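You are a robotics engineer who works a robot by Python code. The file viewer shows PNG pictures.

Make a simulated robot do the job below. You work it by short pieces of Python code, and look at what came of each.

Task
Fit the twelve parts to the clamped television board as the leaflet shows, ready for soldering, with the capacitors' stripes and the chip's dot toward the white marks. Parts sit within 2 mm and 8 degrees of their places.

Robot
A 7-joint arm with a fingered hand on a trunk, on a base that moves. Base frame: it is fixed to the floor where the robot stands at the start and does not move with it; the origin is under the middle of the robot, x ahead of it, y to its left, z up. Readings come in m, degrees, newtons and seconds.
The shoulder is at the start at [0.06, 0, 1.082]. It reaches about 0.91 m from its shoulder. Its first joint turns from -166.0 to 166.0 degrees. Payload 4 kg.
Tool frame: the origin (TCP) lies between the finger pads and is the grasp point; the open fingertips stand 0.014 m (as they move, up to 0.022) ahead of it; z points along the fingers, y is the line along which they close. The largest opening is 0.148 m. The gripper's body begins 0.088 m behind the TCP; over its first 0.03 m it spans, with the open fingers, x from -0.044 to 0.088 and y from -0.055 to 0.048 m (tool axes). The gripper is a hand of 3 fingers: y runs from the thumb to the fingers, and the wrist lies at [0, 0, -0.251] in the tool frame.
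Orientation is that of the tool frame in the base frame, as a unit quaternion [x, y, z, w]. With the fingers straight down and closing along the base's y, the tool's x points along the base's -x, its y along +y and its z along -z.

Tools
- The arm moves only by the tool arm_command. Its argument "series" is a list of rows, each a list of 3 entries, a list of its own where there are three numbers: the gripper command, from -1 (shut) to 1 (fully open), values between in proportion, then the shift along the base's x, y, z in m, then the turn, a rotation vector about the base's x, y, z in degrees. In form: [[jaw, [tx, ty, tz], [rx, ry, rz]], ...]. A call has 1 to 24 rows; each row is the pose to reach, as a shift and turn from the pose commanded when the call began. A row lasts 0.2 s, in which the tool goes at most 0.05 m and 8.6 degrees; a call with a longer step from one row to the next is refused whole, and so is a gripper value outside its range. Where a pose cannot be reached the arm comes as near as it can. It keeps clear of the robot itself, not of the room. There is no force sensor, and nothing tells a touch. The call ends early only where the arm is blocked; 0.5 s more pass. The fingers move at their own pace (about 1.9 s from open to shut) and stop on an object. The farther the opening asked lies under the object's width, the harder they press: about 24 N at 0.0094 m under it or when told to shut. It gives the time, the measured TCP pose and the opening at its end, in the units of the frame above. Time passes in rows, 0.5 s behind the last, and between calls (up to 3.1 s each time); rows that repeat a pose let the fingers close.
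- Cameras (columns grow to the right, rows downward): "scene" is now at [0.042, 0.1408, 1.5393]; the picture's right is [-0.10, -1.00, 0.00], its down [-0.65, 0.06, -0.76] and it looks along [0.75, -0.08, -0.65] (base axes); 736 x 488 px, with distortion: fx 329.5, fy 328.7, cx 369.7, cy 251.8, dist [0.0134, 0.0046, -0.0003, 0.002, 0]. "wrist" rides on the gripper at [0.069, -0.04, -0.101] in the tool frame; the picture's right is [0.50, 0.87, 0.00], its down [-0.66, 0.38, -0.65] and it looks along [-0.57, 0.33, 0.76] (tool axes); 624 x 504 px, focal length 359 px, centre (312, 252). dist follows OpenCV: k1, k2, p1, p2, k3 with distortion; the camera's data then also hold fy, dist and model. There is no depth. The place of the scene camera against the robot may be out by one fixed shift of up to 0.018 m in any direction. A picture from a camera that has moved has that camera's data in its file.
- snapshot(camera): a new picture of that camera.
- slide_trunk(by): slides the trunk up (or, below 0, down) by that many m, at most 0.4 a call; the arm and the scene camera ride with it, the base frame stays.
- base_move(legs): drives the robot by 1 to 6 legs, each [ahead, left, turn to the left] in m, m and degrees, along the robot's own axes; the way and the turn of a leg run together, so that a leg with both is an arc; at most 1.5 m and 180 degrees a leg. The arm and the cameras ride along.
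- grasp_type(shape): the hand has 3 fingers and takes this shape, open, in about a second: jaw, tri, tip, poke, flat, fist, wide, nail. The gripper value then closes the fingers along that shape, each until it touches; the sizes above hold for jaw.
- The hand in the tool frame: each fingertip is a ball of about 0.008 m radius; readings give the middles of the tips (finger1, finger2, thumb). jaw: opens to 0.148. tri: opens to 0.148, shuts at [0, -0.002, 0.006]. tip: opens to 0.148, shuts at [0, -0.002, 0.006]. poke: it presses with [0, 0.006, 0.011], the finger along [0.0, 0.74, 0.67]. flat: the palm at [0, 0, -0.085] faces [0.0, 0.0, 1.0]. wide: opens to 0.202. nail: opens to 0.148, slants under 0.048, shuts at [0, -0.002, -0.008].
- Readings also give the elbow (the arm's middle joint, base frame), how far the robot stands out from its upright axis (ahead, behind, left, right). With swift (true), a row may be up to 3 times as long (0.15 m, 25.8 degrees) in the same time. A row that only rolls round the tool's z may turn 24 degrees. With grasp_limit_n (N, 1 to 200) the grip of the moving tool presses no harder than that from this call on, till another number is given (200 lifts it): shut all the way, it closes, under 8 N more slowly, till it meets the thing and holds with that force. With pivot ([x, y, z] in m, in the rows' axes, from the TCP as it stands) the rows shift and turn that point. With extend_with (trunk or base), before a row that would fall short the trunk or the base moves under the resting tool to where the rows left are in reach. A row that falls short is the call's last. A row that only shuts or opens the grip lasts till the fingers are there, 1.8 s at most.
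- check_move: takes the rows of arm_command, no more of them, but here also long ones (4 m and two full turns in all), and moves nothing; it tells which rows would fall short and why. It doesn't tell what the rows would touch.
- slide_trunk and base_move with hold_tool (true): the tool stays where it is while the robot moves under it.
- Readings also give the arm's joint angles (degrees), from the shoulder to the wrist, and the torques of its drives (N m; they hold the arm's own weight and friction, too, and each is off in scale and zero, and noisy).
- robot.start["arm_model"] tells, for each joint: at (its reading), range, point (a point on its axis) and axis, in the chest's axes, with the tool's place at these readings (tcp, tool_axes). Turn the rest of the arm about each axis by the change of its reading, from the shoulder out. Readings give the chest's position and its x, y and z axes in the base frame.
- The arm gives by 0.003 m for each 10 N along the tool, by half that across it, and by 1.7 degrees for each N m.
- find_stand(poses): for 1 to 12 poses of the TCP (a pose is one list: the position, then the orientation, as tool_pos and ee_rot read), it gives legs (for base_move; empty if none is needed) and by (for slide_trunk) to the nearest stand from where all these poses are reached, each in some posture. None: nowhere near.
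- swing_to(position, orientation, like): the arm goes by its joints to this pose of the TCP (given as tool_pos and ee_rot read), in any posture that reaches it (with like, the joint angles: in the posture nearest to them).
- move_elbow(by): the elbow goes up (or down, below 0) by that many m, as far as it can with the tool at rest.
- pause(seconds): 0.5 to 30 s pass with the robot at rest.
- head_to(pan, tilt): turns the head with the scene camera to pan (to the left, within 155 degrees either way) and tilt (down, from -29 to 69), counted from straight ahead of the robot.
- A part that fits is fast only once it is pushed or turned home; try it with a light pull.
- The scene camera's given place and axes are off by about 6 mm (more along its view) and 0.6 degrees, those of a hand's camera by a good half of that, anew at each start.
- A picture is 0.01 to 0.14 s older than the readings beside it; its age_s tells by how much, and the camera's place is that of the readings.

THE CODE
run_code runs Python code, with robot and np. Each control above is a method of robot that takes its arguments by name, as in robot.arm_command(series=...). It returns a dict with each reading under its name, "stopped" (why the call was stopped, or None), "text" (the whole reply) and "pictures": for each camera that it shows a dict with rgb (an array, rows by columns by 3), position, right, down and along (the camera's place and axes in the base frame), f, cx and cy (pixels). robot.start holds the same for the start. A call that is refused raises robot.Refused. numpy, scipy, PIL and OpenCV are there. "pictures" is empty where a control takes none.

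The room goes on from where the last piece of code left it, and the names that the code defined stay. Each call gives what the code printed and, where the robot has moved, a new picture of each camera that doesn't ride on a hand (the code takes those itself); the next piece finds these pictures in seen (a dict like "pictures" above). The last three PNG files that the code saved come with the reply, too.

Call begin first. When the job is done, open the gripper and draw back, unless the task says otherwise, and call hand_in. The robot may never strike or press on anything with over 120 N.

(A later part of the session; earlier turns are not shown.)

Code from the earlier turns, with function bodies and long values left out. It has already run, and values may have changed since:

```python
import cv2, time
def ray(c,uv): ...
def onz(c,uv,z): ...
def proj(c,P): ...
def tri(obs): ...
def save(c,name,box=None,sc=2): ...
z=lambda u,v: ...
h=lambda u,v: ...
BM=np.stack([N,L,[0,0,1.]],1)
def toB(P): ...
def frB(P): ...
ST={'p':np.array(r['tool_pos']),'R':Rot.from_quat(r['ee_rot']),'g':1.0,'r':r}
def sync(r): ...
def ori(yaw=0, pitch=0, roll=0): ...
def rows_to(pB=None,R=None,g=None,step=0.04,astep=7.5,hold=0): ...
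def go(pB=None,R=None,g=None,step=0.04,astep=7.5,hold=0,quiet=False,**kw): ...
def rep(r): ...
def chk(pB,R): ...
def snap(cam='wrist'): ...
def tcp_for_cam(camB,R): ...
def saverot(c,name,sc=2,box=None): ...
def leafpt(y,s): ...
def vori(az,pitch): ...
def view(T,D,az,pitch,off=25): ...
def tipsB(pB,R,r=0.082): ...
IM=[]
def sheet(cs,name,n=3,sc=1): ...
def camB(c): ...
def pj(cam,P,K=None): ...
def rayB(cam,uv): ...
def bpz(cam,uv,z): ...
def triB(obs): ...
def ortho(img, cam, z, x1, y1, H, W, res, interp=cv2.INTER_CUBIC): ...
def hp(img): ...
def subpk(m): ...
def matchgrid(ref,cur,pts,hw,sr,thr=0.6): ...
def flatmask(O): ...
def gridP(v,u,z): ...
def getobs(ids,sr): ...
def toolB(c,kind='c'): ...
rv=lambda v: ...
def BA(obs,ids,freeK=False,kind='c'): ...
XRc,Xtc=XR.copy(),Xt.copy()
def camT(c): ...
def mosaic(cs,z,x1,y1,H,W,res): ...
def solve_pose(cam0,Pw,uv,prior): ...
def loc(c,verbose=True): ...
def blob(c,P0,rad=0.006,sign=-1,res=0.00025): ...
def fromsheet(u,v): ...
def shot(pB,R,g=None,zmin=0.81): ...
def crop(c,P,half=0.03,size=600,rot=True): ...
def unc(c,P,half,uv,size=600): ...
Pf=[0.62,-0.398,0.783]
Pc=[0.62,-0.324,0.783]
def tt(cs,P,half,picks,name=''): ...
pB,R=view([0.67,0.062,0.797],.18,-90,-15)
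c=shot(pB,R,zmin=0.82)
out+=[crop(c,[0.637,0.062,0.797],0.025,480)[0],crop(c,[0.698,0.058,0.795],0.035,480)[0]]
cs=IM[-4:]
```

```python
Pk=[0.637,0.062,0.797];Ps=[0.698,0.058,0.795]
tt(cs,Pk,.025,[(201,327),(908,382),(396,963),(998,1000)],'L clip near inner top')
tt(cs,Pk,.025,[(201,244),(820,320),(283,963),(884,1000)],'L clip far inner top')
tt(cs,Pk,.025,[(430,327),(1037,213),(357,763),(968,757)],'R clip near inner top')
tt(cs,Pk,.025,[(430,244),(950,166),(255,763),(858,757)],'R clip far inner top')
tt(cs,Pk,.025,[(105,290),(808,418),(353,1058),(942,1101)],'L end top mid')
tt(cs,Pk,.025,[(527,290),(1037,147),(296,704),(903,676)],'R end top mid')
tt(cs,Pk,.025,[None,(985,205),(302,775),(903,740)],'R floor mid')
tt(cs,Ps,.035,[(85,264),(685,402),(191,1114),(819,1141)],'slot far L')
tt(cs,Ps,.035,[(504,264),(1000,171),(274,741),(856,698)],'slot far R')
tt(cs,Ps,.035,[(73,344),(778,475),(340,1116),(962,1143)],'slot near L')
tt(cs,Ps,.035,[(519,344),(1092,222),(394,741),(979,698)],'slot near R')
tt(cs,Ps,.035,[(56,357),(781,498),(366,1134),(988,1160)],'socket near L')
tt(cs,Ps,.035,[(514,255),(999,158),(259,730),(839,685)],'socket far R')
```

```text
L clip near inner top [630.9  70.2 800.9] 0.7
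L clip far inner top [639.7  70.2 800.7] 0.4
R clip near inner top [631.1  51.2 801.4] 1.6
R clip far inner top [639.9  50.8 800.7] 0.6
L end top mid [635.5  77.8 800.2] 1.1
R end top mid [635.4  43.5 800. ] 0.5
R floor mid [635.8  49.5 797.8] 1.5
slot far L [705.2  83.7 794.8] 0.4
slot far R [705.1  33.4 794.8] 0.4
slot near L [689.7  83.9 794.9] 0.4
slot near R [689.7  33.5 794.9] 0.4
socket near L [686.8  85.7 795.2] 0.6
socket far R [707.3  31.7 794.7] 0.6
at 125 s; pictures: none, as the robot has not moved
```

```python
def look(v=True):
    c=snap();loc(c,v);return c
go([0.67,0.0,0.90],vori(-90,0))
go([0.70,-0.109,0.86],vori(-90,0),g=-1,hold=6)
go([0.70,-0.109,0.815],hold=2,step=0.02)
c=look()
for z in np.arange(0.810,0.8005,-0.001):
    r=go([0.70,-0.109,z],hold=1,quiet=True);print(round(z*1000,1),r['joint torques'][1],r['joint torques'][3],np.array(r['fingertips'])[:,2].mean().round(4),end=' ');c=look()
    if c['tool'][1][2]-z>0.002: break
save(c,'a.png')
go([0.70,-0.109,0.83],step=0.02)
```

```text
t 126.7 pB [0.6698 0.0013 0.8994] err mm [-0.2  1.3 -0.6] deg [-0.14  0.08 -0.11] gap 0.1464 q [-30.7, 30.0, -8.1, 105.7, 5.8, 44.8, 49.7]
t 128.9 pB [ 0.7018 -0.11    0.8583] err mm [ 1.8 -1.  -1.7] deg [-0.14  0.08 -0.19] gap 0.0899 q [-15.9, 34.7, -8.1, 107.1, 7.3, 38.8, 33.7]
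t 130.4 pB [ 0.7034 -0.1099  0.8138] err mm [ 3.4 -0.9 -1.2] deg [-0.14  0.08 -0.19] gap 0.0454 q [-15.2, 40.3, -7.1, 106.7, 8.3, 33.6, 33.1]
loc n 428 med 0.1 tool [ 703.85 -109.14  814.84] vs read [0.42 0.76 1.04] vs cmd [ 3.85 -0.14 -0.16] [ 0.01  0.11 -0.05]
810.0 -11.69 -4.38 0.006 loc n 450 med 0.1 tool [ 702.9  -108.8   809.96] vs read [ 0.79 -0.04 -0.04] vs cmd [ 2.9   0.2  -0.04] [-0.05  0.13 -0.05]
809.0 -12.01 -4.32 0.0061 loc n 455 med 0.1 tool [ 701.9  -108.55  809.72] vs read [ 0.72 -0.39 -0.18] vs cmd [1.9  0.45 0.72] [-0.06  0.11 -0.05]
808.0 -11.73 -4.34 0.0061 loc n 448 med 0.09 tool [ 701.96 -108.47  807.61] vs read [ 0.25 -0.03  0.81] vs cmd [ 1.96  0.53 -0.39] [-0.05  0.11 -0.05]
807.0 -11.63 -4.38 0.0061 loc n 451 med 0.09 tool [ 700.83 -109.26  806.3 ] vs read [-0.46  0.2  -0.3 ] vs cmd [ 0.83 -0.26 -0.7 ] [-0.03  0.11 -0.06]
806.0 -11.5 -3.78 0.0061 loc n 448 med 0.09 tool [ 700.99 -109.12  805.48] vs read [0.1  0.25 0.68] vs cmd [ 0.99 -0.12 -0.52] [-0.04  0.09 -0.05]
805.0 -10.52 -3.68 0.0061 loc n 449 med 0.09 tool [ 701.04 -109.15  805.41] vs read [0.15 0.22 0.71] vs cmd [ 1.04 -0.15  0.41] [-0.03  0.06 -0.06]
804.0 -9.75 -3.2 0.0061 loc n 448 med 0.1 tool [ 701.1  -109.17  805.34] vs read [0.12 0.24 0.64] vs cmd [ 1.1  -0.17  1.34] [-0.03  0.02 -0.06]
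803.0 -8.37 -2.9 0.0059 loc n 450 med 0.1 tool [ 701.17 -109.18  805.29] vs read [0.1  0.28 0.69] vs cmd [ 1.17 -0.18  2.29] [-0.04  0.01 -0.06]
t 136.8 pB [ 0.7002 -0.1097  0.8283] err mm [ 0.2 -0.7 -1.7] deg [-0.14  0.08 -0.19] gap 0.0003 q [-15.6, 37.8, -7.5, 107.8, 8.0, 34.9, 33.4]
at 137 s; pictures: scene, a.png
```

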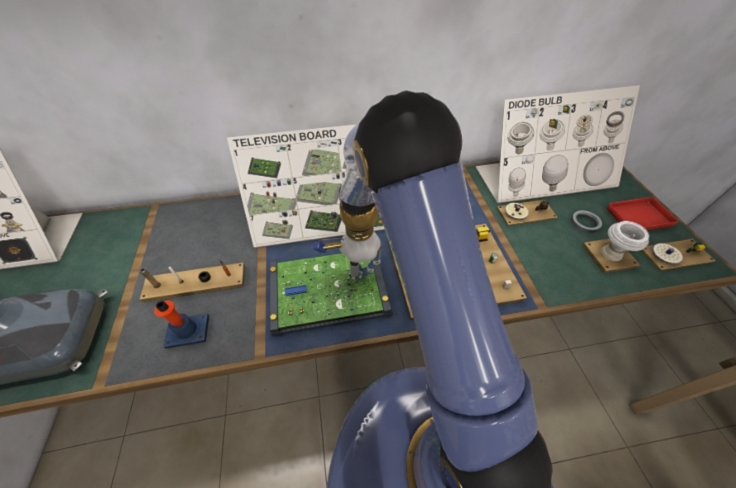

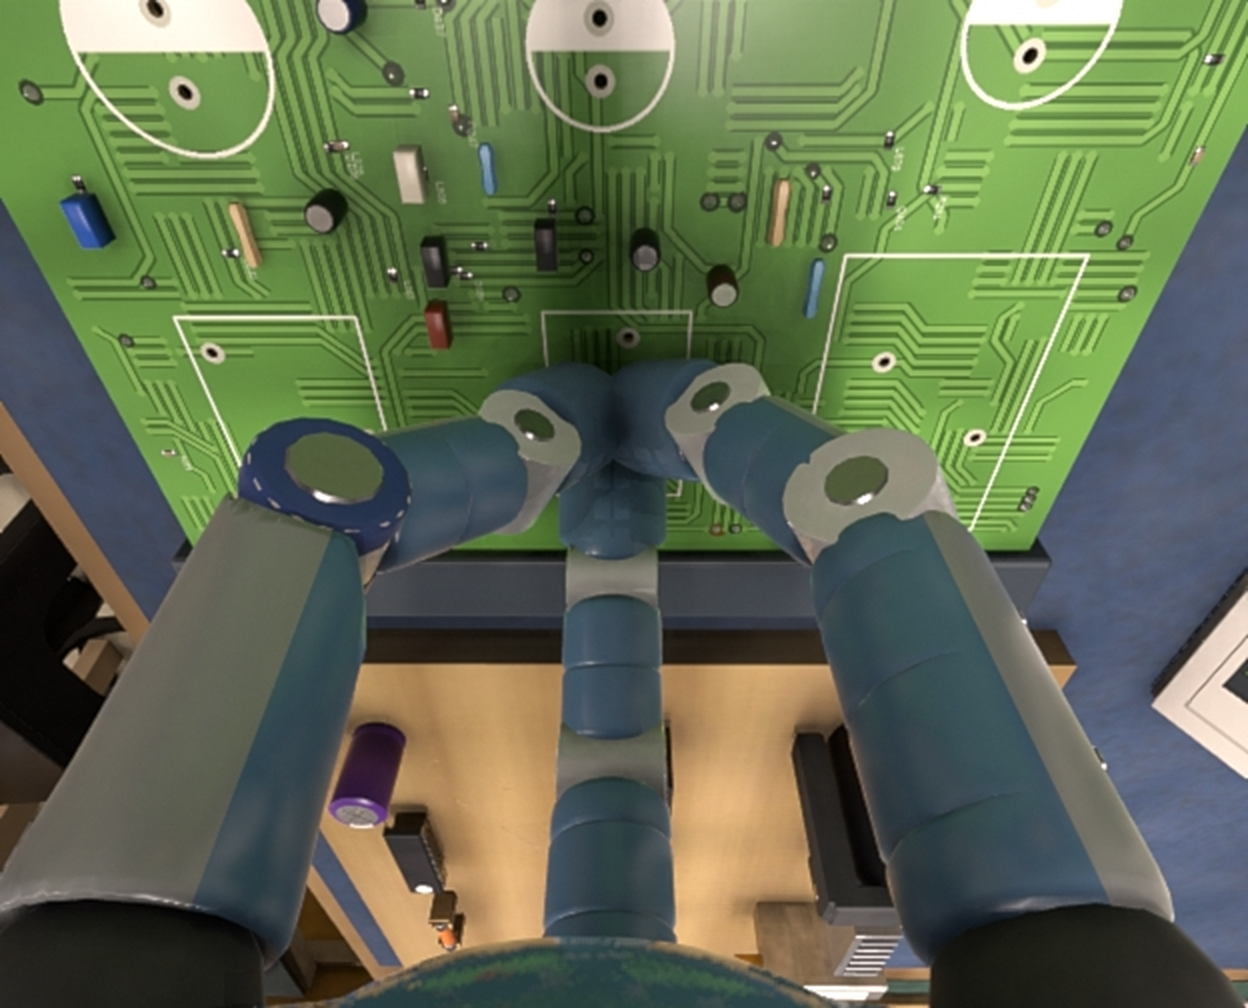

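```python
def st(dx=0,dy=0,dz=0,hold=1,**kw):
    return go(toB(ST['p'])+np.array([dx,dy,dz])/1000,hold=hold,quiet=True,**kw)
def pr():
    c=look(False);print((toB(ST['p'])*1000).round(2),(c['tool'][1]*1000).round(2),((c['tool'][1]-toB(ST['p']))*1000).round(2),ST['r']['joint angles'],ST['r']['chest position']);return c
pr()
for k in range(3): st();pr()
robot.pause(seconds=1);pr()
for d_ in [(.3,0,0)]*4+[(0,.3,0)]*4+[(-.3,0,0)]*4+[(0,0,-1)]*4:
    st(*d_);pr()
```

```text
[ 700. -109.  830.] [ 699.52 -109.19  830.14] [-0.48 -0.19  0.14] [-15.6, 37.8, -7.5, 107.8, 8.0, 34.9, 33.4] [0.2627, -0.0723, 1.0815]
[ 700. -109.  830.] [ 699.66 -109.24  830.  ] [-0.34 -0.24  0.  ] [-15.6, 37.9, -7.5, 107.7, 8.0, 35.0, 33.4] [0.2627, -0.0724, 1.0815]
[ 700. -109.  830.] [ 699.66 -109.25  829.96] [-0.34 -0.25 -0.04] [-15.6, 37.9, -7.5, 107.7, 8.0, 35.0, 33.4] [0.2627, -0.0724, 1.0815]
[ 700. -109.  830.] [ 699.68 -109.24  829.96] [-0.32 -0.24 -0.04] [-15.6, 37.9, -7.5, 107.7, 8.0, 35.0, 33.4] [0.2627, -0.0724, 1.0815]
[ 700. -109.  830.] [ 699.69 -109.23  829.96] [-0.31 -0.23 -0.04] [-15.6, 37.9, -7.5, 107.7, 8.0, 35.0, 33.4] [0.2627, -0.0724, 1.0815]
[ 700.3 -109.   830. ] [ 700.76 -109.38  830.73] [ 0.46 -0.38  0.73] [-15.6, 37.9, -7.5, 107.5, 8.0, 35.2, 33.4] [0.2627, -0.0724, 1.0815]
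[ 700.6 -109.   830. ] [ 700.81 -109.25  830.47] [ 0.21 -0.25  0.47] [-15.6, 38.0, -7.5, 107.5, 8.0, 35.2, 33.4] [0.2627, -0.0723, 1.0815]
[ 700.9 -109.   830. ] [ 700.87 -109.17  830.12] [-0.03 -0.17  0.12] [-15.6, 38.0, -7.5, 107.4, 8.0, 35.1, 33.4] [0.2627, -0.0724, 1.0815]
[ 701.2 -109.   830. ] [ 700.93 -109.08  829.94] [-0.27 -0.08 -0.06] [-15.6, 38.0, -7.5, 107.4, 8.0, 35.1, 33.4] [0.2627, -0.0724, 1.0815]
[ 701.2 -108.7  830. ] [ 702.37 -108.13  829.74] [ 1.17  0.57 -0.26] [-15.7, 38.2, -7.5, 107.1, 8.0, 35.3, 33.5] [0.2627, -0.0723, 1.0815]
[ 701.2 -108.4  830. ] [ 702.15 -108.2   829.69] [ 0.95  0.2  -0.31] [-15.7, 38.2, -7.5, 107.1, 8.0, 35.3, 33.5] [0.2627, -0.0724, 1.0815]
[ 701.2 -108.1  830. ] [ 702.17 -108.2   829.71] [ 0.97 -0.1  -0.29] [-15.7, 38.2, -7.5, 107.1, 8.0, 35.3, 33.5] [0.2627, -0.0724, 1.0815]
[ 701.2 -107.8  830. ] [ 702.16 -108.2   829.7 ] [ 0.96 -0.4  -0.3 ] [-15.7, 38.2, -7.5, 107.1, 8.0, 35.3, 33.5] [0.2627, -0.0724, 1.0815]
[ 700.9 -107.8  830. ] [ 702.16 -108.2   829.69] [ 1.26 -0.4  -0.31] [-15.7, 38.2, -7.5, 107.1, 8.0, 35.3, 33.5] [0.2627, -0.0724, 1.0815]
[ 700.6 -107.8  830. ] [ 701.76 -107.52  829.21] [ 1.16  0.28 -0.79] [-15.8, 38.3, -7.5, 107.2, 8.0, 35.2, 33.6] [0.2628, -0.0724, 1.0815]
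[ 700.3 -107.8  830. ] [ 700.71 -107.19  829.91] [ 0.41  0.61 -0.09] [-15.9, 38.1, -7.5, 107.4, 8.0, 35.1, 33.6] [0.2626, -0.0724, 1.0815]
[ 700.  -107.8  830. ] [ 700.87 -107.13  829.64] [ 0.87  0.67 -0.36] [-15.9, 38.1, -7.5, 107.4, 8.0, 35.1, 33.6] [0.2627, -0.0723, 1.0815]
[ 700.  -107.8  829. ] [ 700.97 -106.99  829.39] [0.97 0.81 0.39] [-15.9, 38.2, -7.5, 107.3, 8.0, 35.1, 33.6] [0.2627, -0.0724, 1.0815]
[ 700.  -107.8  828. ] [ 700.41 -106.85  827.38] [ 0.41  0.95 -0.62] [-15.9, 38.4, -7.4, 107.4, 8.0, 34.8, 33.6] [0.2627, -0.0723, 1.0815]
[ 700.  -107.8  827. ] [ 700.46 -106.88  827.38] [0.46 0.92 0.38] [-15.9, 38.4, -7.4, 107.4, 8.0, 34.8, 33.6] [0.2627, -0.0724, 1.0815]
[ 700.  -107.8  826. ] [ 700.01 -107.15  825.66] [ 0.01  0.65 -0.34] [-15.8, 38.5, -7.4, 107.6, 8.1, 34.5, 33.6] [0.2627, -0.0723, 1.0815]
at 148 s; pictures: scene
```

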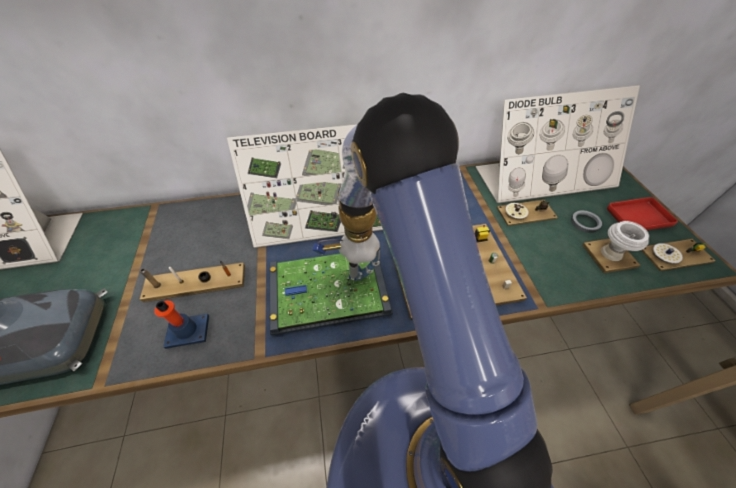

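```python
camTool=(XRc,Xtc)
def onplane(cam,uv,n,d):
    r_=rayB(cam,uv);n=np.array(n,float);return cam[1]+r_*((d-cam[1]@n)/(r_@n))
for name,uvs in [('shut',[(266.5,212),(166.5,233.5)]),('-0.6',[(216,190),(95,215)]),('open',[(35,113),(15,208)])]:
    print(name,[(onplane(camTool,uv,[1,0,0],w)*1000).round(1) for uv,w in zip(uvs,(0.009,0.011))])
print(pj(camTool,[[0,-.0224,.006],[.0194,.0112,.006],[-.0194,.0112,.006],[0,0,0]]))
go([0.70,-0.109,0.90],g=-0.6,hold=8)
c=snap()
im=cv2.resize(c['rgb'],None,fx=4,fy=4,interpolation=cv2.INTER_CUBIC)
for t in c['tips']:
    uv=pj(camTool,t);dep=(t-Xtc)@XRc[:,2];cv2.circle(im,tuple((uv*4+1.5).round().astype(int).tolist()),int(4*359*.008/dep),(255,255,0),1)
save(im[500:1500,500:2000],'a.png',sc=1);print(c['tips'])
```

```text
shut [array([  9. , -18.7, -14.3]), array([ 11. , -40.6, -40.9])]
-0.6 [array([  9. , -34.2, -14.8]), array([ 11. , -54. , -43.5])]
open [array([  9. , -78.5, -16.9]), array([ 11. , -64.9, -49.1])]
[[251.5822 192.8928]
 [362.9589 192.9234]
 [308.0248 263.7446]
 [307.3266 228.9999]]
t 150.3 pB [ 0.7013 -0.1072  0.9015] err mm [1.3 1.8 1.5] deg [-0.14  0.08 -0.19] gap 0.0284 q [-17.1, 29.6, -9.0, 106.2, 6.3, 44.7, 35.0]
[[ 0.0206  0.0106  0.0062]
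 [-0.0189  0.0109  0.0061]
 [-0.0001 -0.0229  0.0057]]
at 150 s; pictures: scene, a.png
```

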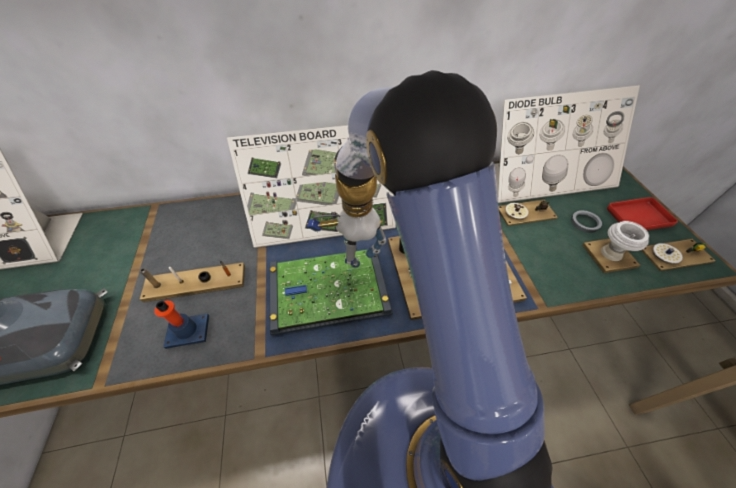

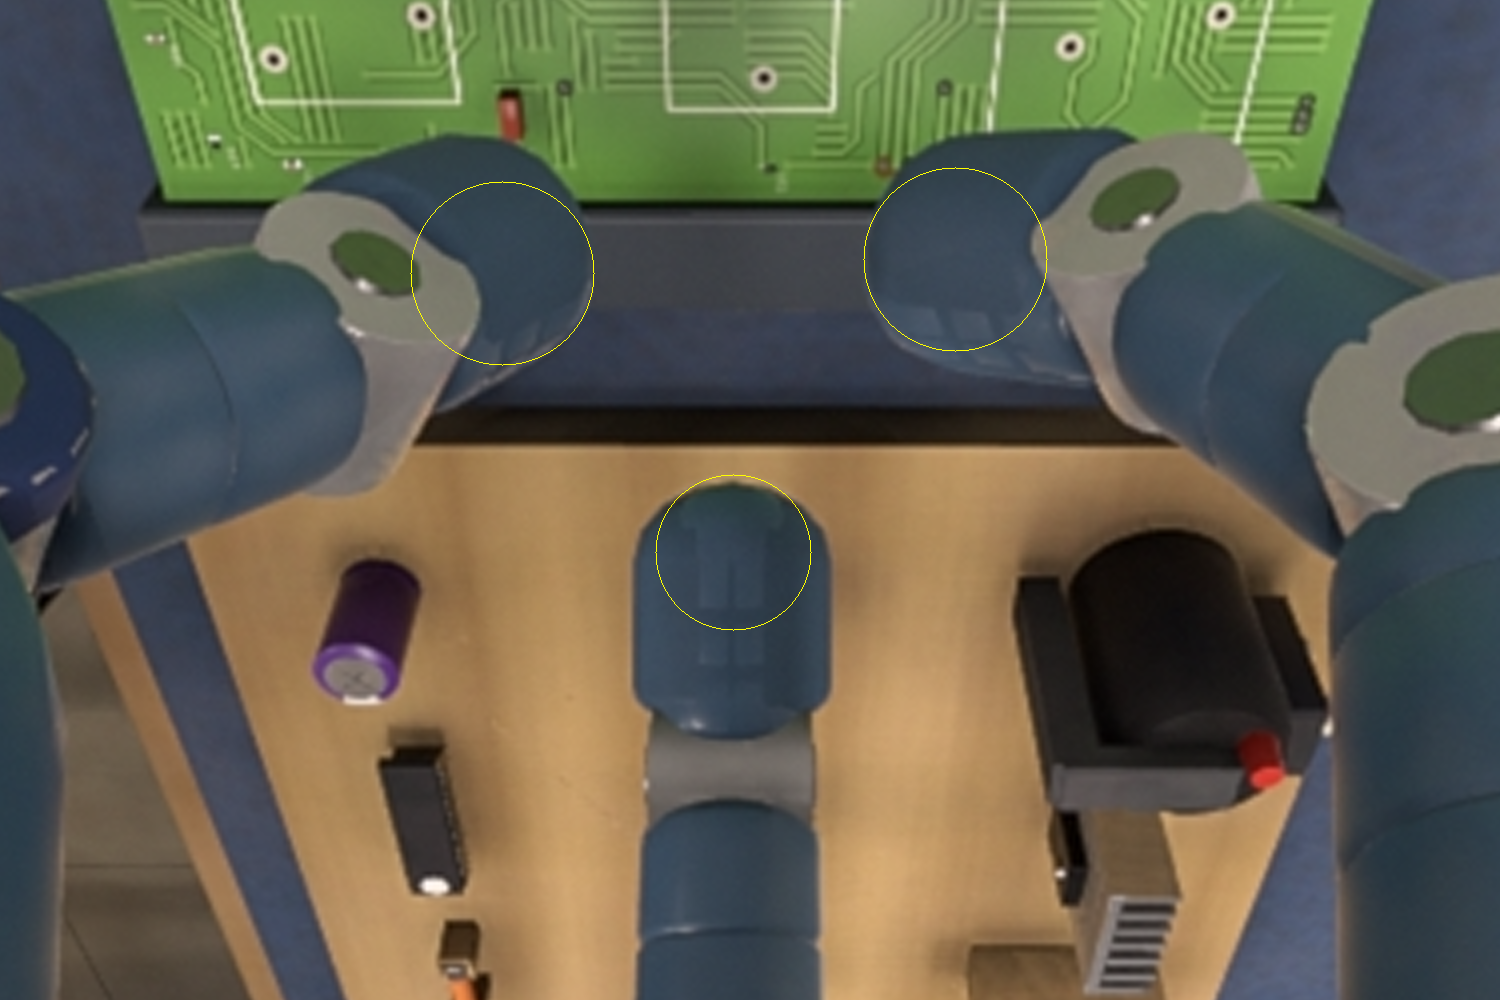

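```python
G=lambda gap_mm: float(np.clip(gap_mm/74.0-1,-1,1))
def Rb(R): return BM.T@R.as_matrix()
def tcp_for(Pw,pt,R): return np.array(Pw,float)-Rb(R)@np.array(pt,float)
def snapT():
    c=snap();c['cam']=camT(c);c['tool']=toolB(c,'t');return c
def draw(c,P,half,polys,size=700,rot=True,col=(255,255,0)):
    im,M=crop(c,P,half,size,rot);im=im.copy()
    for pl in polys:
        uv=pj(c['cam'],np.array(pl,float))*M[0,0]+M[:,2]
        if len(uv)==1: cv2.drawMarker(im,tuple(uv[0].round().astype(int).tolist()),col,cv2.MARKER_CROSS,9,1)
        else: cv2.polylines(im,[(uv*16).round().astype(np.int32)],False,col,1,cv2.LINE_AA,4)
    return im
def circ(C,r,ax=2,n=32):
    a=np.linspace(0,2*np.pi,n+1);o=np.zeros((n+1,3));i,j=[k for k in range(3) if k!=ax];o[:,i]=r*np.cos(a);o[:,j]=r*np.sin(a);return o+np.array(C)
def fuseW(C):
    C=np.array(C);return [circ(C+[0,y,0],.00315,1) for y in (-.016,-.0095,.0095,.016)]
FUSE=np.array([0.6200,-0.3980,0.7870])
RF=ori(0,0,-45); PINCH=np.array([0,0.0067,0.0065])
pg=tcp_for(FUSE+[0,-0.001,0.0025],PINCH,RF);print(pg)
go([0.64,-0.25,0.95],ori(-60,0,0),g=G(22))
go([0.62,-0.38,0.93],ori(0,0,-20))
print(chk(pg,RF))
go(pg+[0,0,0.06],RF,hold=1)
go(pg+[0,0,0.02],RF,hold=3,step=0.02)
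c=snapT();save(c,'a.png');save(draw(c,FUSE,0.035,fuseW(FUSE)),'b.png',sc=1)
```

```text
[ 0.62   -0.3991  0.7988]
t 152.6 pB [ 0.6417 -0.2502  0.9504] err mm [ 1.7 -0.2  0.4] deg [ 0.09 -0.24  0.24] gap 0.0215 q [9.8, 15.9, 0.0, 117.3, 0.2, 46.6, -39.9]
t 154.9 pB [ 0.6204 -0.3801  0.9306] err mm [ 0.4 -0.1  0.6] deg [-0.15  0.09  0.01] gap 0.0215 q [15.7, 18.7, -1.3, 121.1, -31.1, 38.6, -82.5]
every row is in reach
fingertips at the last pose, as now bent (base frame): [[0.72, -0.071, 0.788], [0.748, -0.056, 0.787], [0.743, -0.081, 0.808]]
t 156.2 pB [ 0.6205 -0.3994  0.8601] err mm [ 0.5 -0.3  1.3] deg [-0.02 -0.07 -0.28] gap 0.0215 q [-11.7, 38.1, -20.1, 125.5, -68.4, 35.4, -30.6]
t 157.3 pB [ 0.6208 -0.3994  0.8165] err mm [ 0.8 -0.2 -2.3] deg [-0.02 -0.07 -0.28] gap 0.0215 q [-12.6, 45.9, -21.0, 123.8, -72.4, 31.7, -22.7]
at 157 s; pictures: scene, a.png, b.png
```

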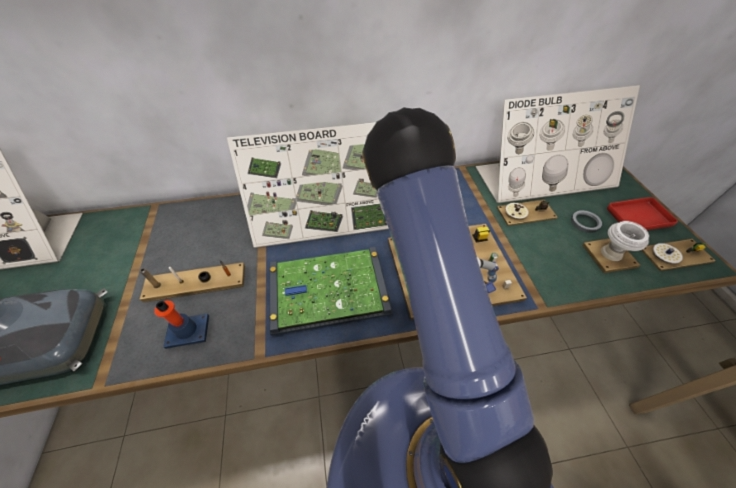

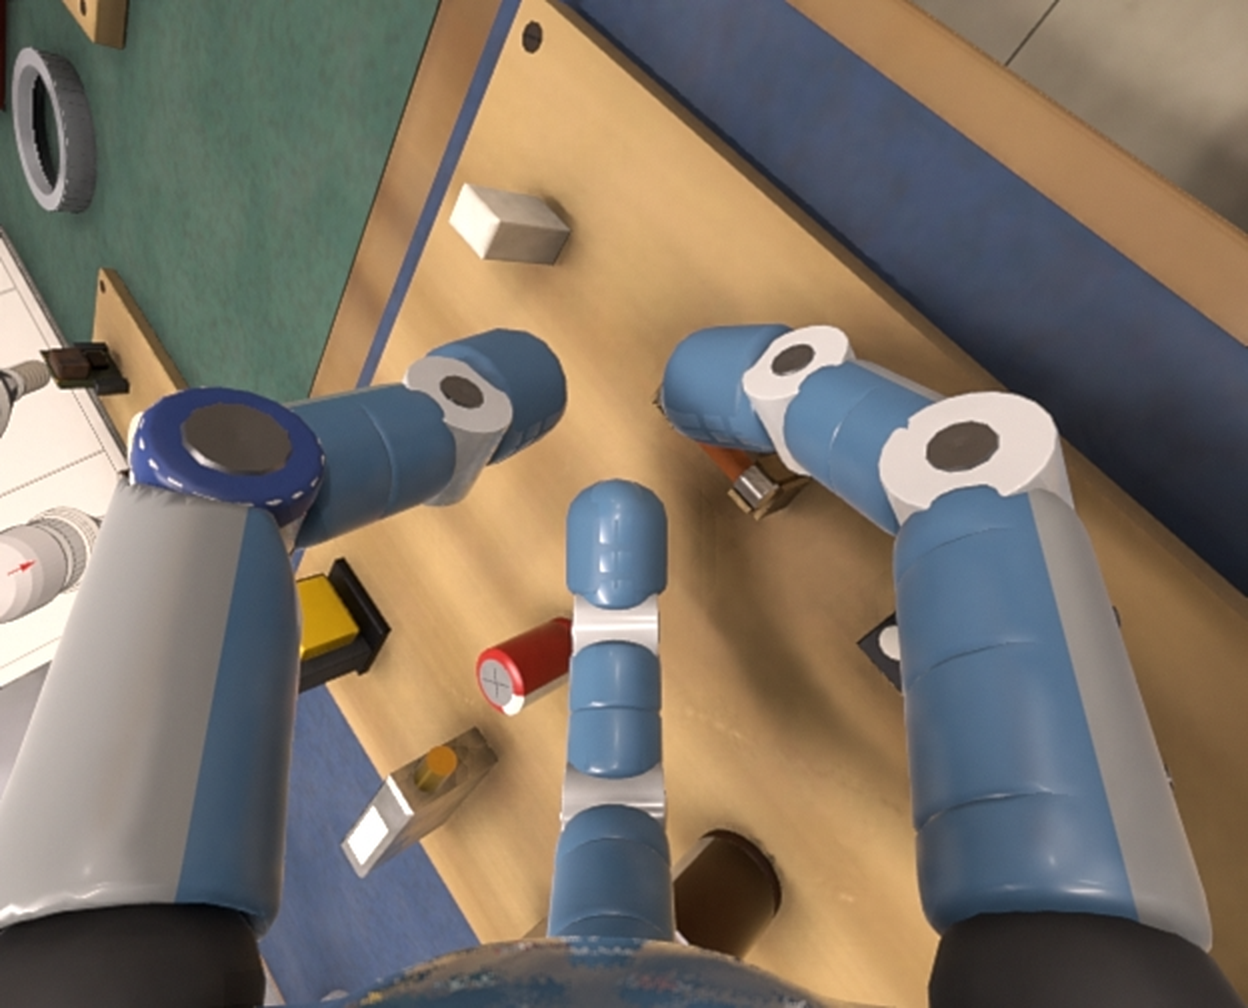

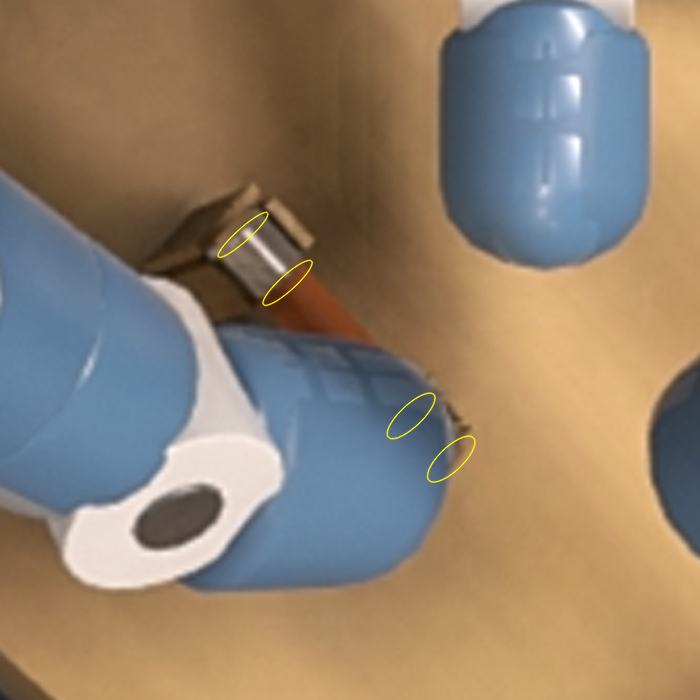

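```python
def settle(target,tol=0.6,n=4,vis=False,mask=(1,1,1),gain=0.7,v=True):
    for k in range(n):
        if vis: c=look(False);cur=c['tool'][1] if c['ok'] else toB(ST['r']['tool_pos'])
        else: cur=toB(ST['r']['tool_pos'])
        e=(np.array(target)-cur)*1000*np.array(mask)
        if np.abs(e).max()<tol: break
        if k==n-1: break
        st(*np.clip(e*gain,-3,3))
    if v: print('settle',k,(-e).round(2),'cmd-target',((toB(ST['p'])-target)*1000).round(2))
    return e
def tq(): return ST['r']['joint torques']
go(pg+[0,0,0.008],hold=2,step=0.006);settle(pg+[0,0,0.008]);print(tq())
st(0,0,-4);st(0,0,-4);settle(pg);print(tq(),ST['r']['fingertips'])
c=snapT();save(draw(c,FUSE,0.035,fuseW(FUSE),900),'b.png',sc=1)
```

```text
t 158.4 pB [ 0.622  -0.3993  0.8051] err mm [ 2.  -0.2 -1.7] deg [-0.02 -0.07 -0.28] gap 0.0215 q [-12.9, 48.0, -21.2, 123.2, -73.3, 30.8, -20.6]
settle 1 [ 0.02 -0.04 -0.43] cmd-target [-1.39  0.11  1.21]
[0.82, -10.59, -1.75, -2.19, -0.13, 1.12, -0.03]
settle 3 [-0.01  0.99  0.47] cmd-target [-1.83  0.63 -0.33]
[0.67, -10.68, -1.82, -2.07, -0.16, 1.04, -0.02] [[0.0166, 0.0091, 0.0061], [-0.0159, 0.0095, 0.0062], [-0.0006, -0.0194, 0.0055]]
at 161 s; pictures: scene, b.png
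```

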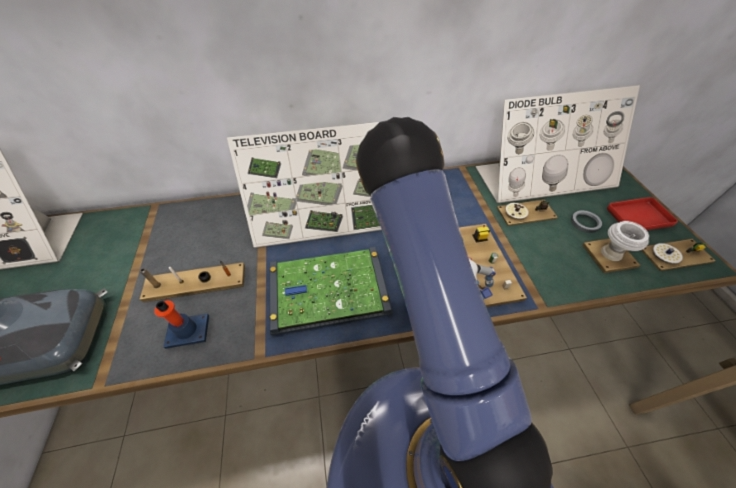

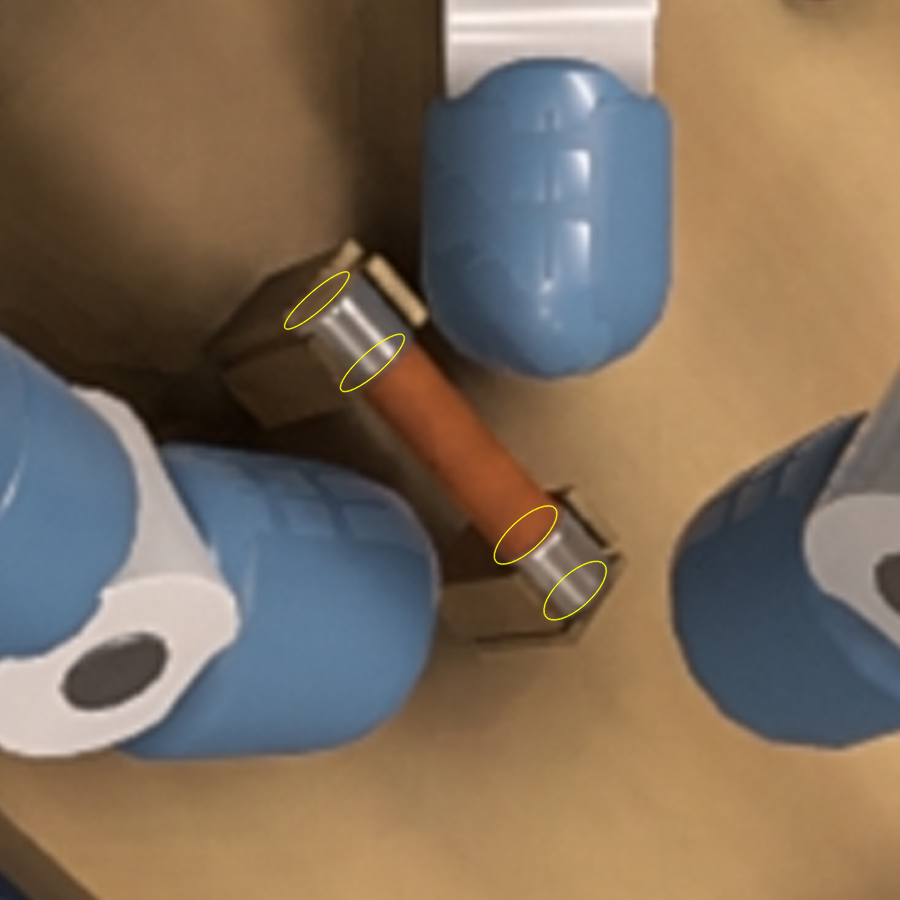

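```python
st(0,-1.6,-0.3);print(toB(ST['r']['tool_pos']))
c0=snapT()
def tipr(r=None):
    r=r or ST['r'];t=np.array(r['fingertips']);return np.linalg.norm(t[:,:2],axis=1).round(4)*1000,(t[:,2]*1000).round(1),r['finger_gap']
go(g=G(13),hold=3,quiet=True);print(tipr())
c1=snapT()
go(g=G(6),hold=4,quiet=True);print(tipr(),tq())
c2=snapT()
sheet([draw(c,FUSE,0.035,fuseW(FUSE),650) for c in (c0,c1,c2)],'b.png')
```

```text
[ 0.6198 -0.4013  0.7988]
(array([14.6, 15.7, 13.7]), array([5.4, 6.2, 6.3]), 0.0124)
(array([7.9, 6.6, 9.1]), array([3.9, 4.6, 4.1]), 0.0083) [1.01, -10.1, -2.36, -1.95, -0.2, 1.1, 0.03]
at 165 s; pictures: scene, b.png
```

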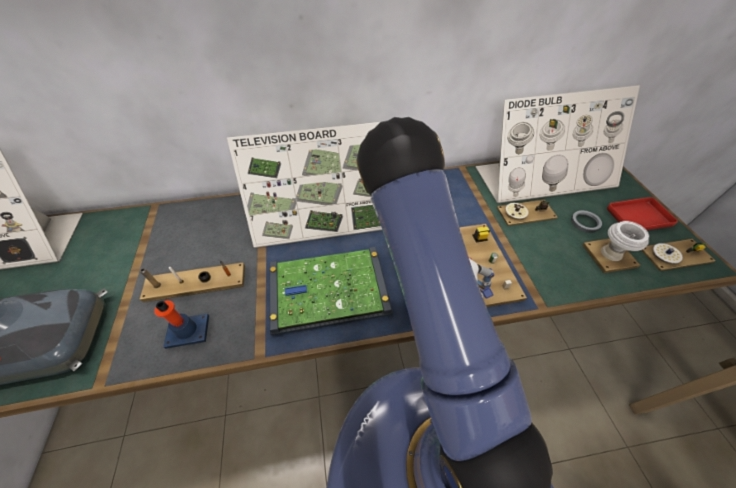

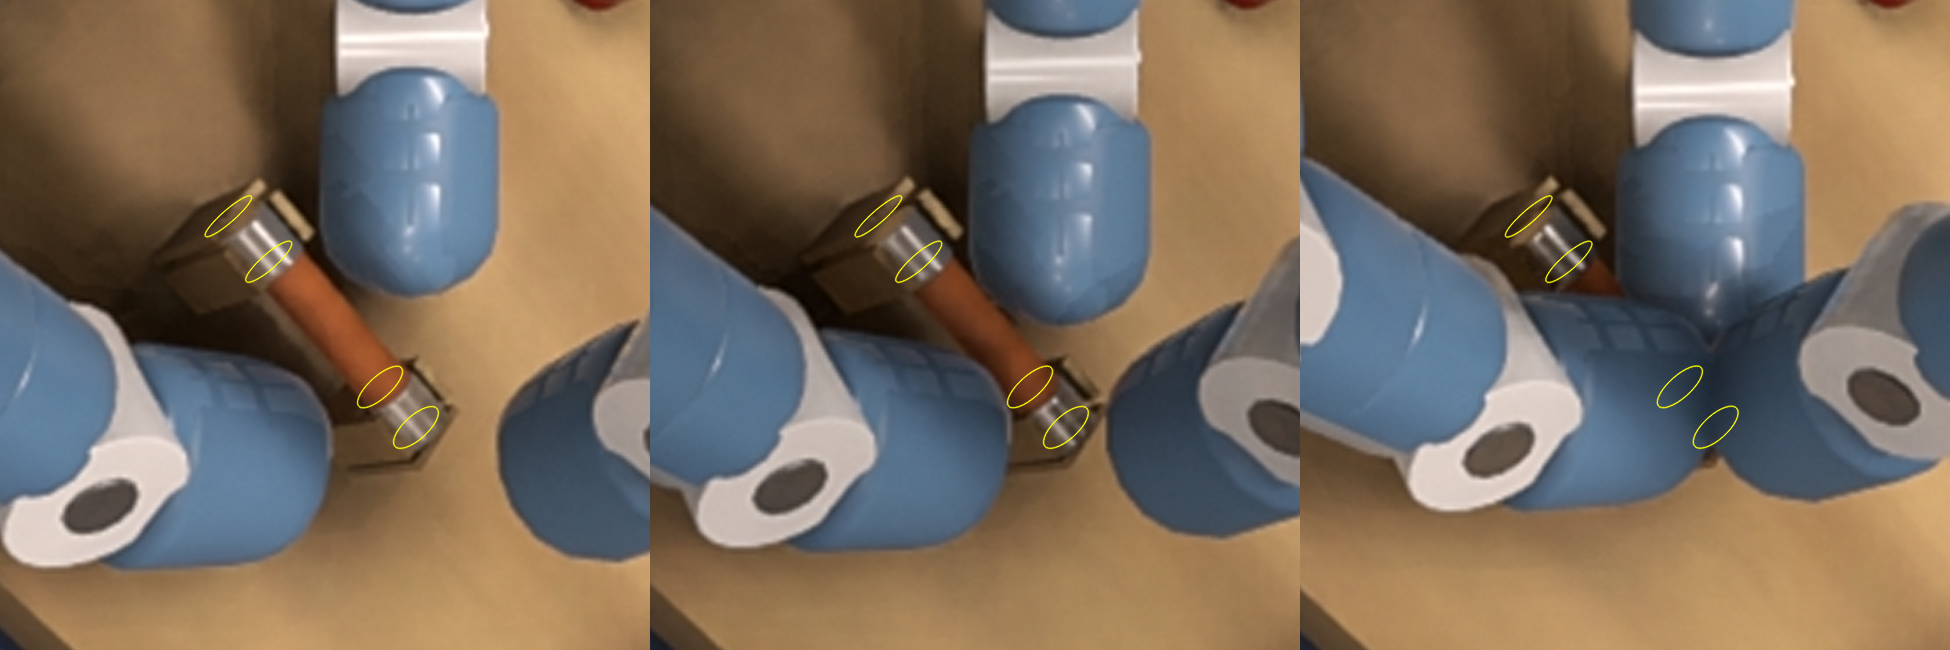

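```python
print(ST['r']['text'])
st(0,0,2);st(0,0,2);print(tipr(),tq())
c3=snapT()
sheet([crop(c,FUSE,0.03,800)[0] for c in (c2,c3)],'b.png',n=2)
```

```text
t: 165.4
tool_pos: [0.7349, -0.0676, 0.7982]
ee_rot: [-0.218, 0.898, -0.372, 0.091]
finger_gap: 0.0083
shape: jaw
fingertips: [[0.0074, 0.0028, 0.0039], [-0.0061, 0.0025, 0.0046], [0.0002, -0.0091, 0.0041]]
joint angles: [-13.2, 49.2, -21.5, 123.1, -74.2, 30.1, -19.0]
joint torques: [1.01, -10.1, -2.36, -1.95, -0.2, 1.1, 0.03]
elbow: [0.5344, 0.1269, 1.2759]
joints allow a turn about the tool's z of: [320.0, -150.0]
trunk travel left (down, up): [-0.517, 0.073]
robot x, y, heading: [0.2629, -0.0696, 27.7]
stands out: [0.473, 0.353, 0.325, 0.32]
chest position: [0.2627, -0.0723, 1.0815]
chest axes: [[0.8849, 0.4659, -0.0001], [-0.4659, 0.8849, -0.0002], [0.0, 0.0002, 1.0]]
head pan, tilt: [-10.1, 52.1]
(array([11.5, 10.2, 11.4]), array([4.7, 5.8, 6.2]), 0.0062) [0.68, -10.78, -1.82, -2.0, -0.15, 1.08, -0.03]
at 167 s; pictures: scene, b.png
```

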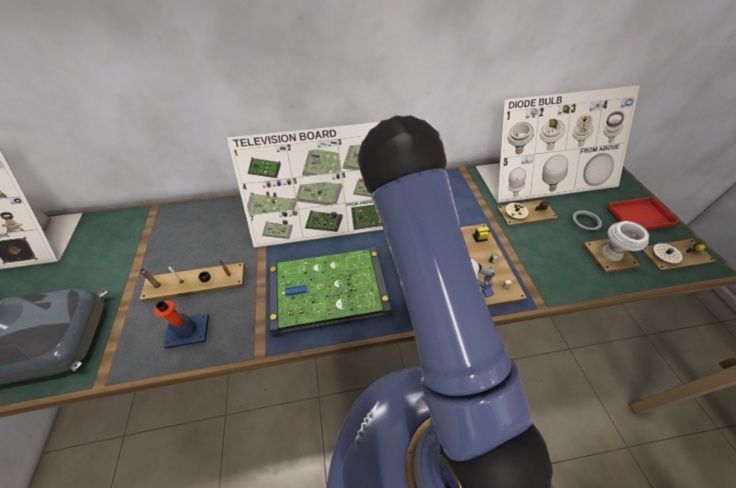

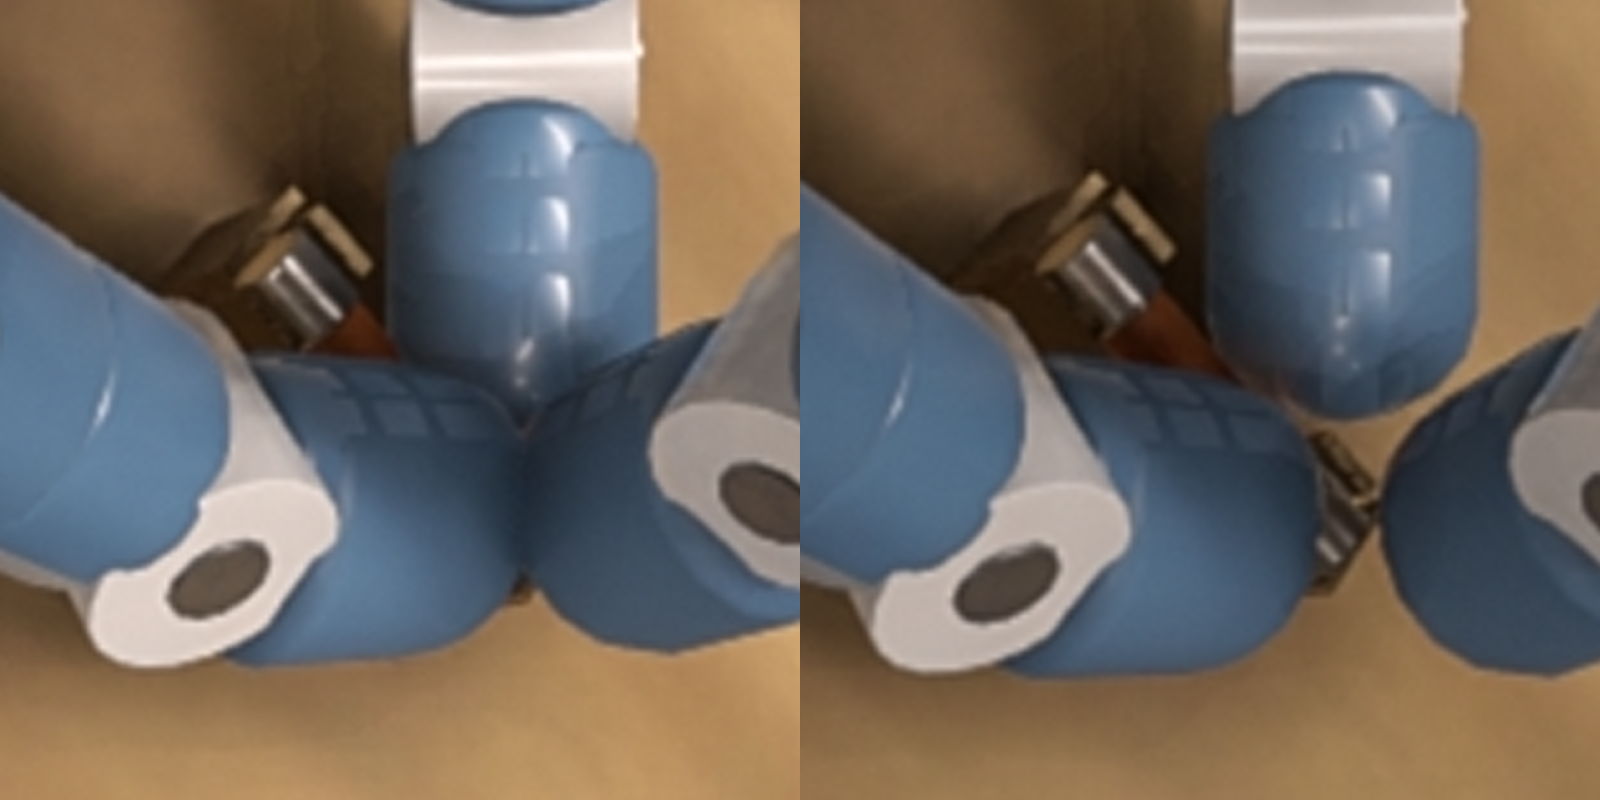

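```python
go(g=G(17),hold=3,quiet=True)
st(0,0.5,-3);print(tq());st(0,0,-2.5);print(tq());st(0,0,-2.5);print(tq(),tipr(),toB(ST['r']['tool_pos']))
c0=snapT()
go(g=G(11),hold=3,quiet=True,grasp_limit_n=6);print(tipr(),tq())
c1=snapT()
go(g=G(6),hold=5,quiet=True);print(tipr(),tq())
c2=snapT()
sheet([draw(c,FUSE,0.035,fuseW(FUSE),650) for c in (c0,c1,c2)],'b.png')
```

```text
[0.39, -10.58, -2.0, -2.11, -0.22, 0.99, 0.04]
[0.41, -10.63, -2.07, -2.0, -0.22, 0.97, 0.03]
[0.37, -10.82, -2.01, -1.98, -0.26, 0.99, 0.03] (array([15.4, 15.8, 16.2]), array([6.2, 6.7, 5.8]), 0.0161) [ 0.6201 -0.3999  0.7927]
(array([ 9.7, 11.3,  9. ]), array([3.7, 3.6, 4.4]), 0.0111) [0.89, -10.76, -2.27, -1.45, -0.07, 1.22, 0.0]
(array([ 9.7, 11.7,  8.6]), array([3.7, 5.2, 4.1]), 0.0089) [1.05, -10.35, -2.43, -1.37, -0.07, 1.35, 0.0]
at 173 s; pictures: scene, b.png
```

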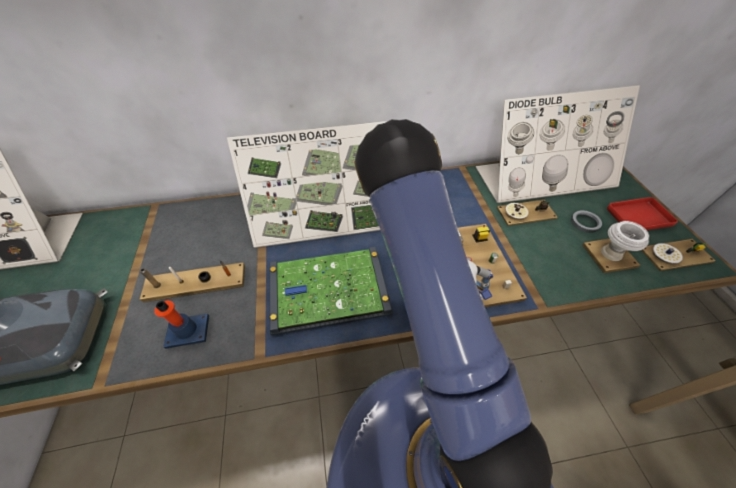

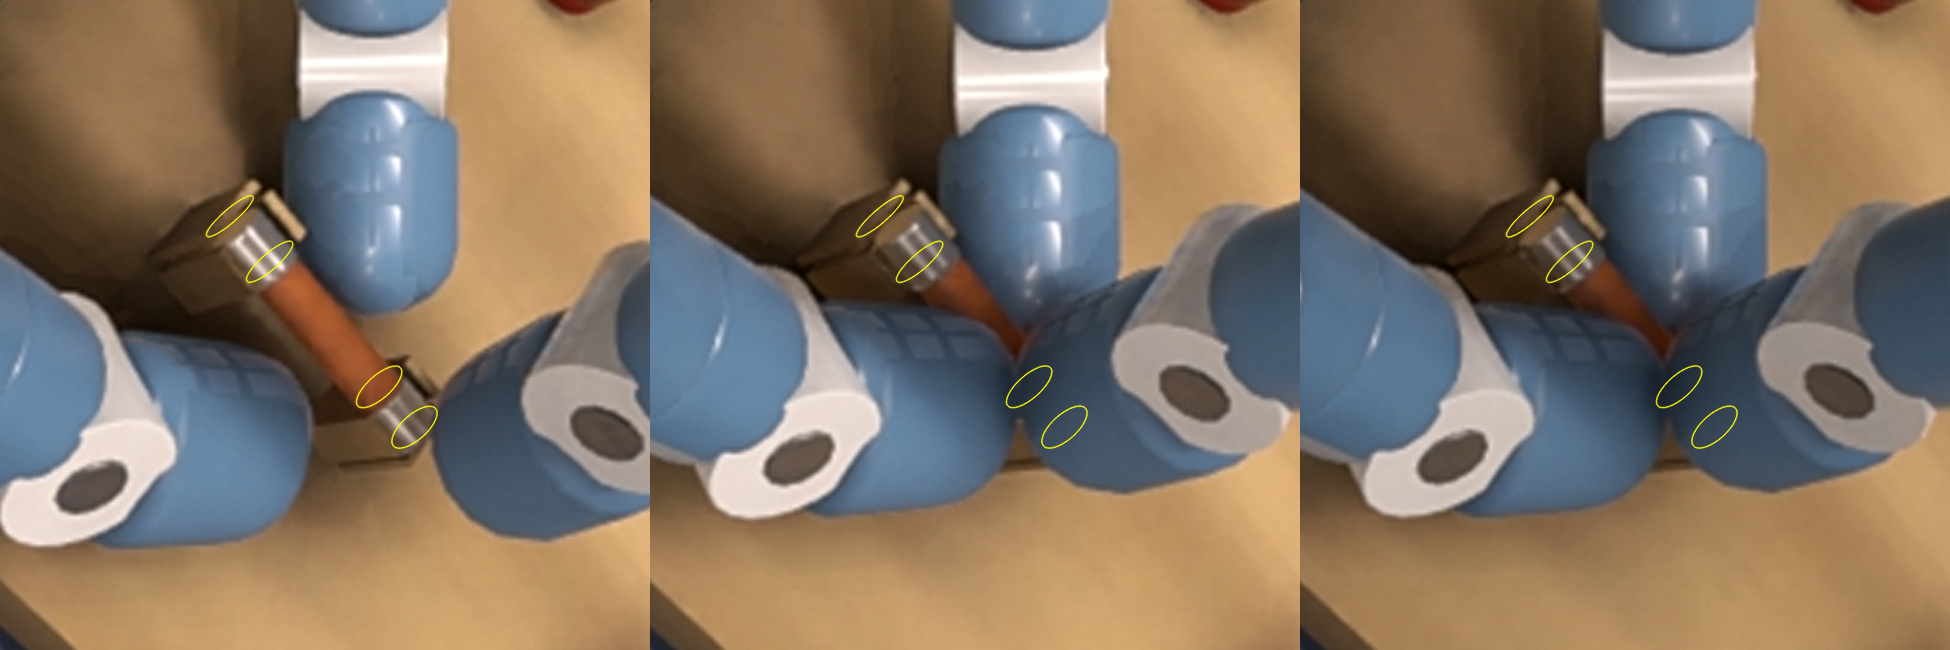

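```python
cs=[c2]
for dz in (2.5,2.5,5):
    st(0,0,dz);print(tipr(),tq());cs.append(snapT())
sheet([crop(c,FUSE+[0,0,.004],0.03,600)[0] for c in cs[1:]],'b.png')
```

```text
(array([ 9.7, 11.7,  8.6]), array([3.7, 5.2, 4.1]), 0.0088) [1.27, -10.85, -2.76, -1.52, -0.17, 1.57, -0.01]
(array([9.7, 9.2, 6.8]), array([3.7, 4.3, 3.1]), 0.0104) [0.61, -10.58, -2.01, -1.96, -0.19, 1.16, 0.0]
(array([9.7, 9.2, 6.8]), array([3.7, 4.3, 3.1]), 0.0095) [0.15, -10.93, -1.57, -1.87, -0.12, 1.13, 0.0]
at 174 s; pictures: scene, b.png
```

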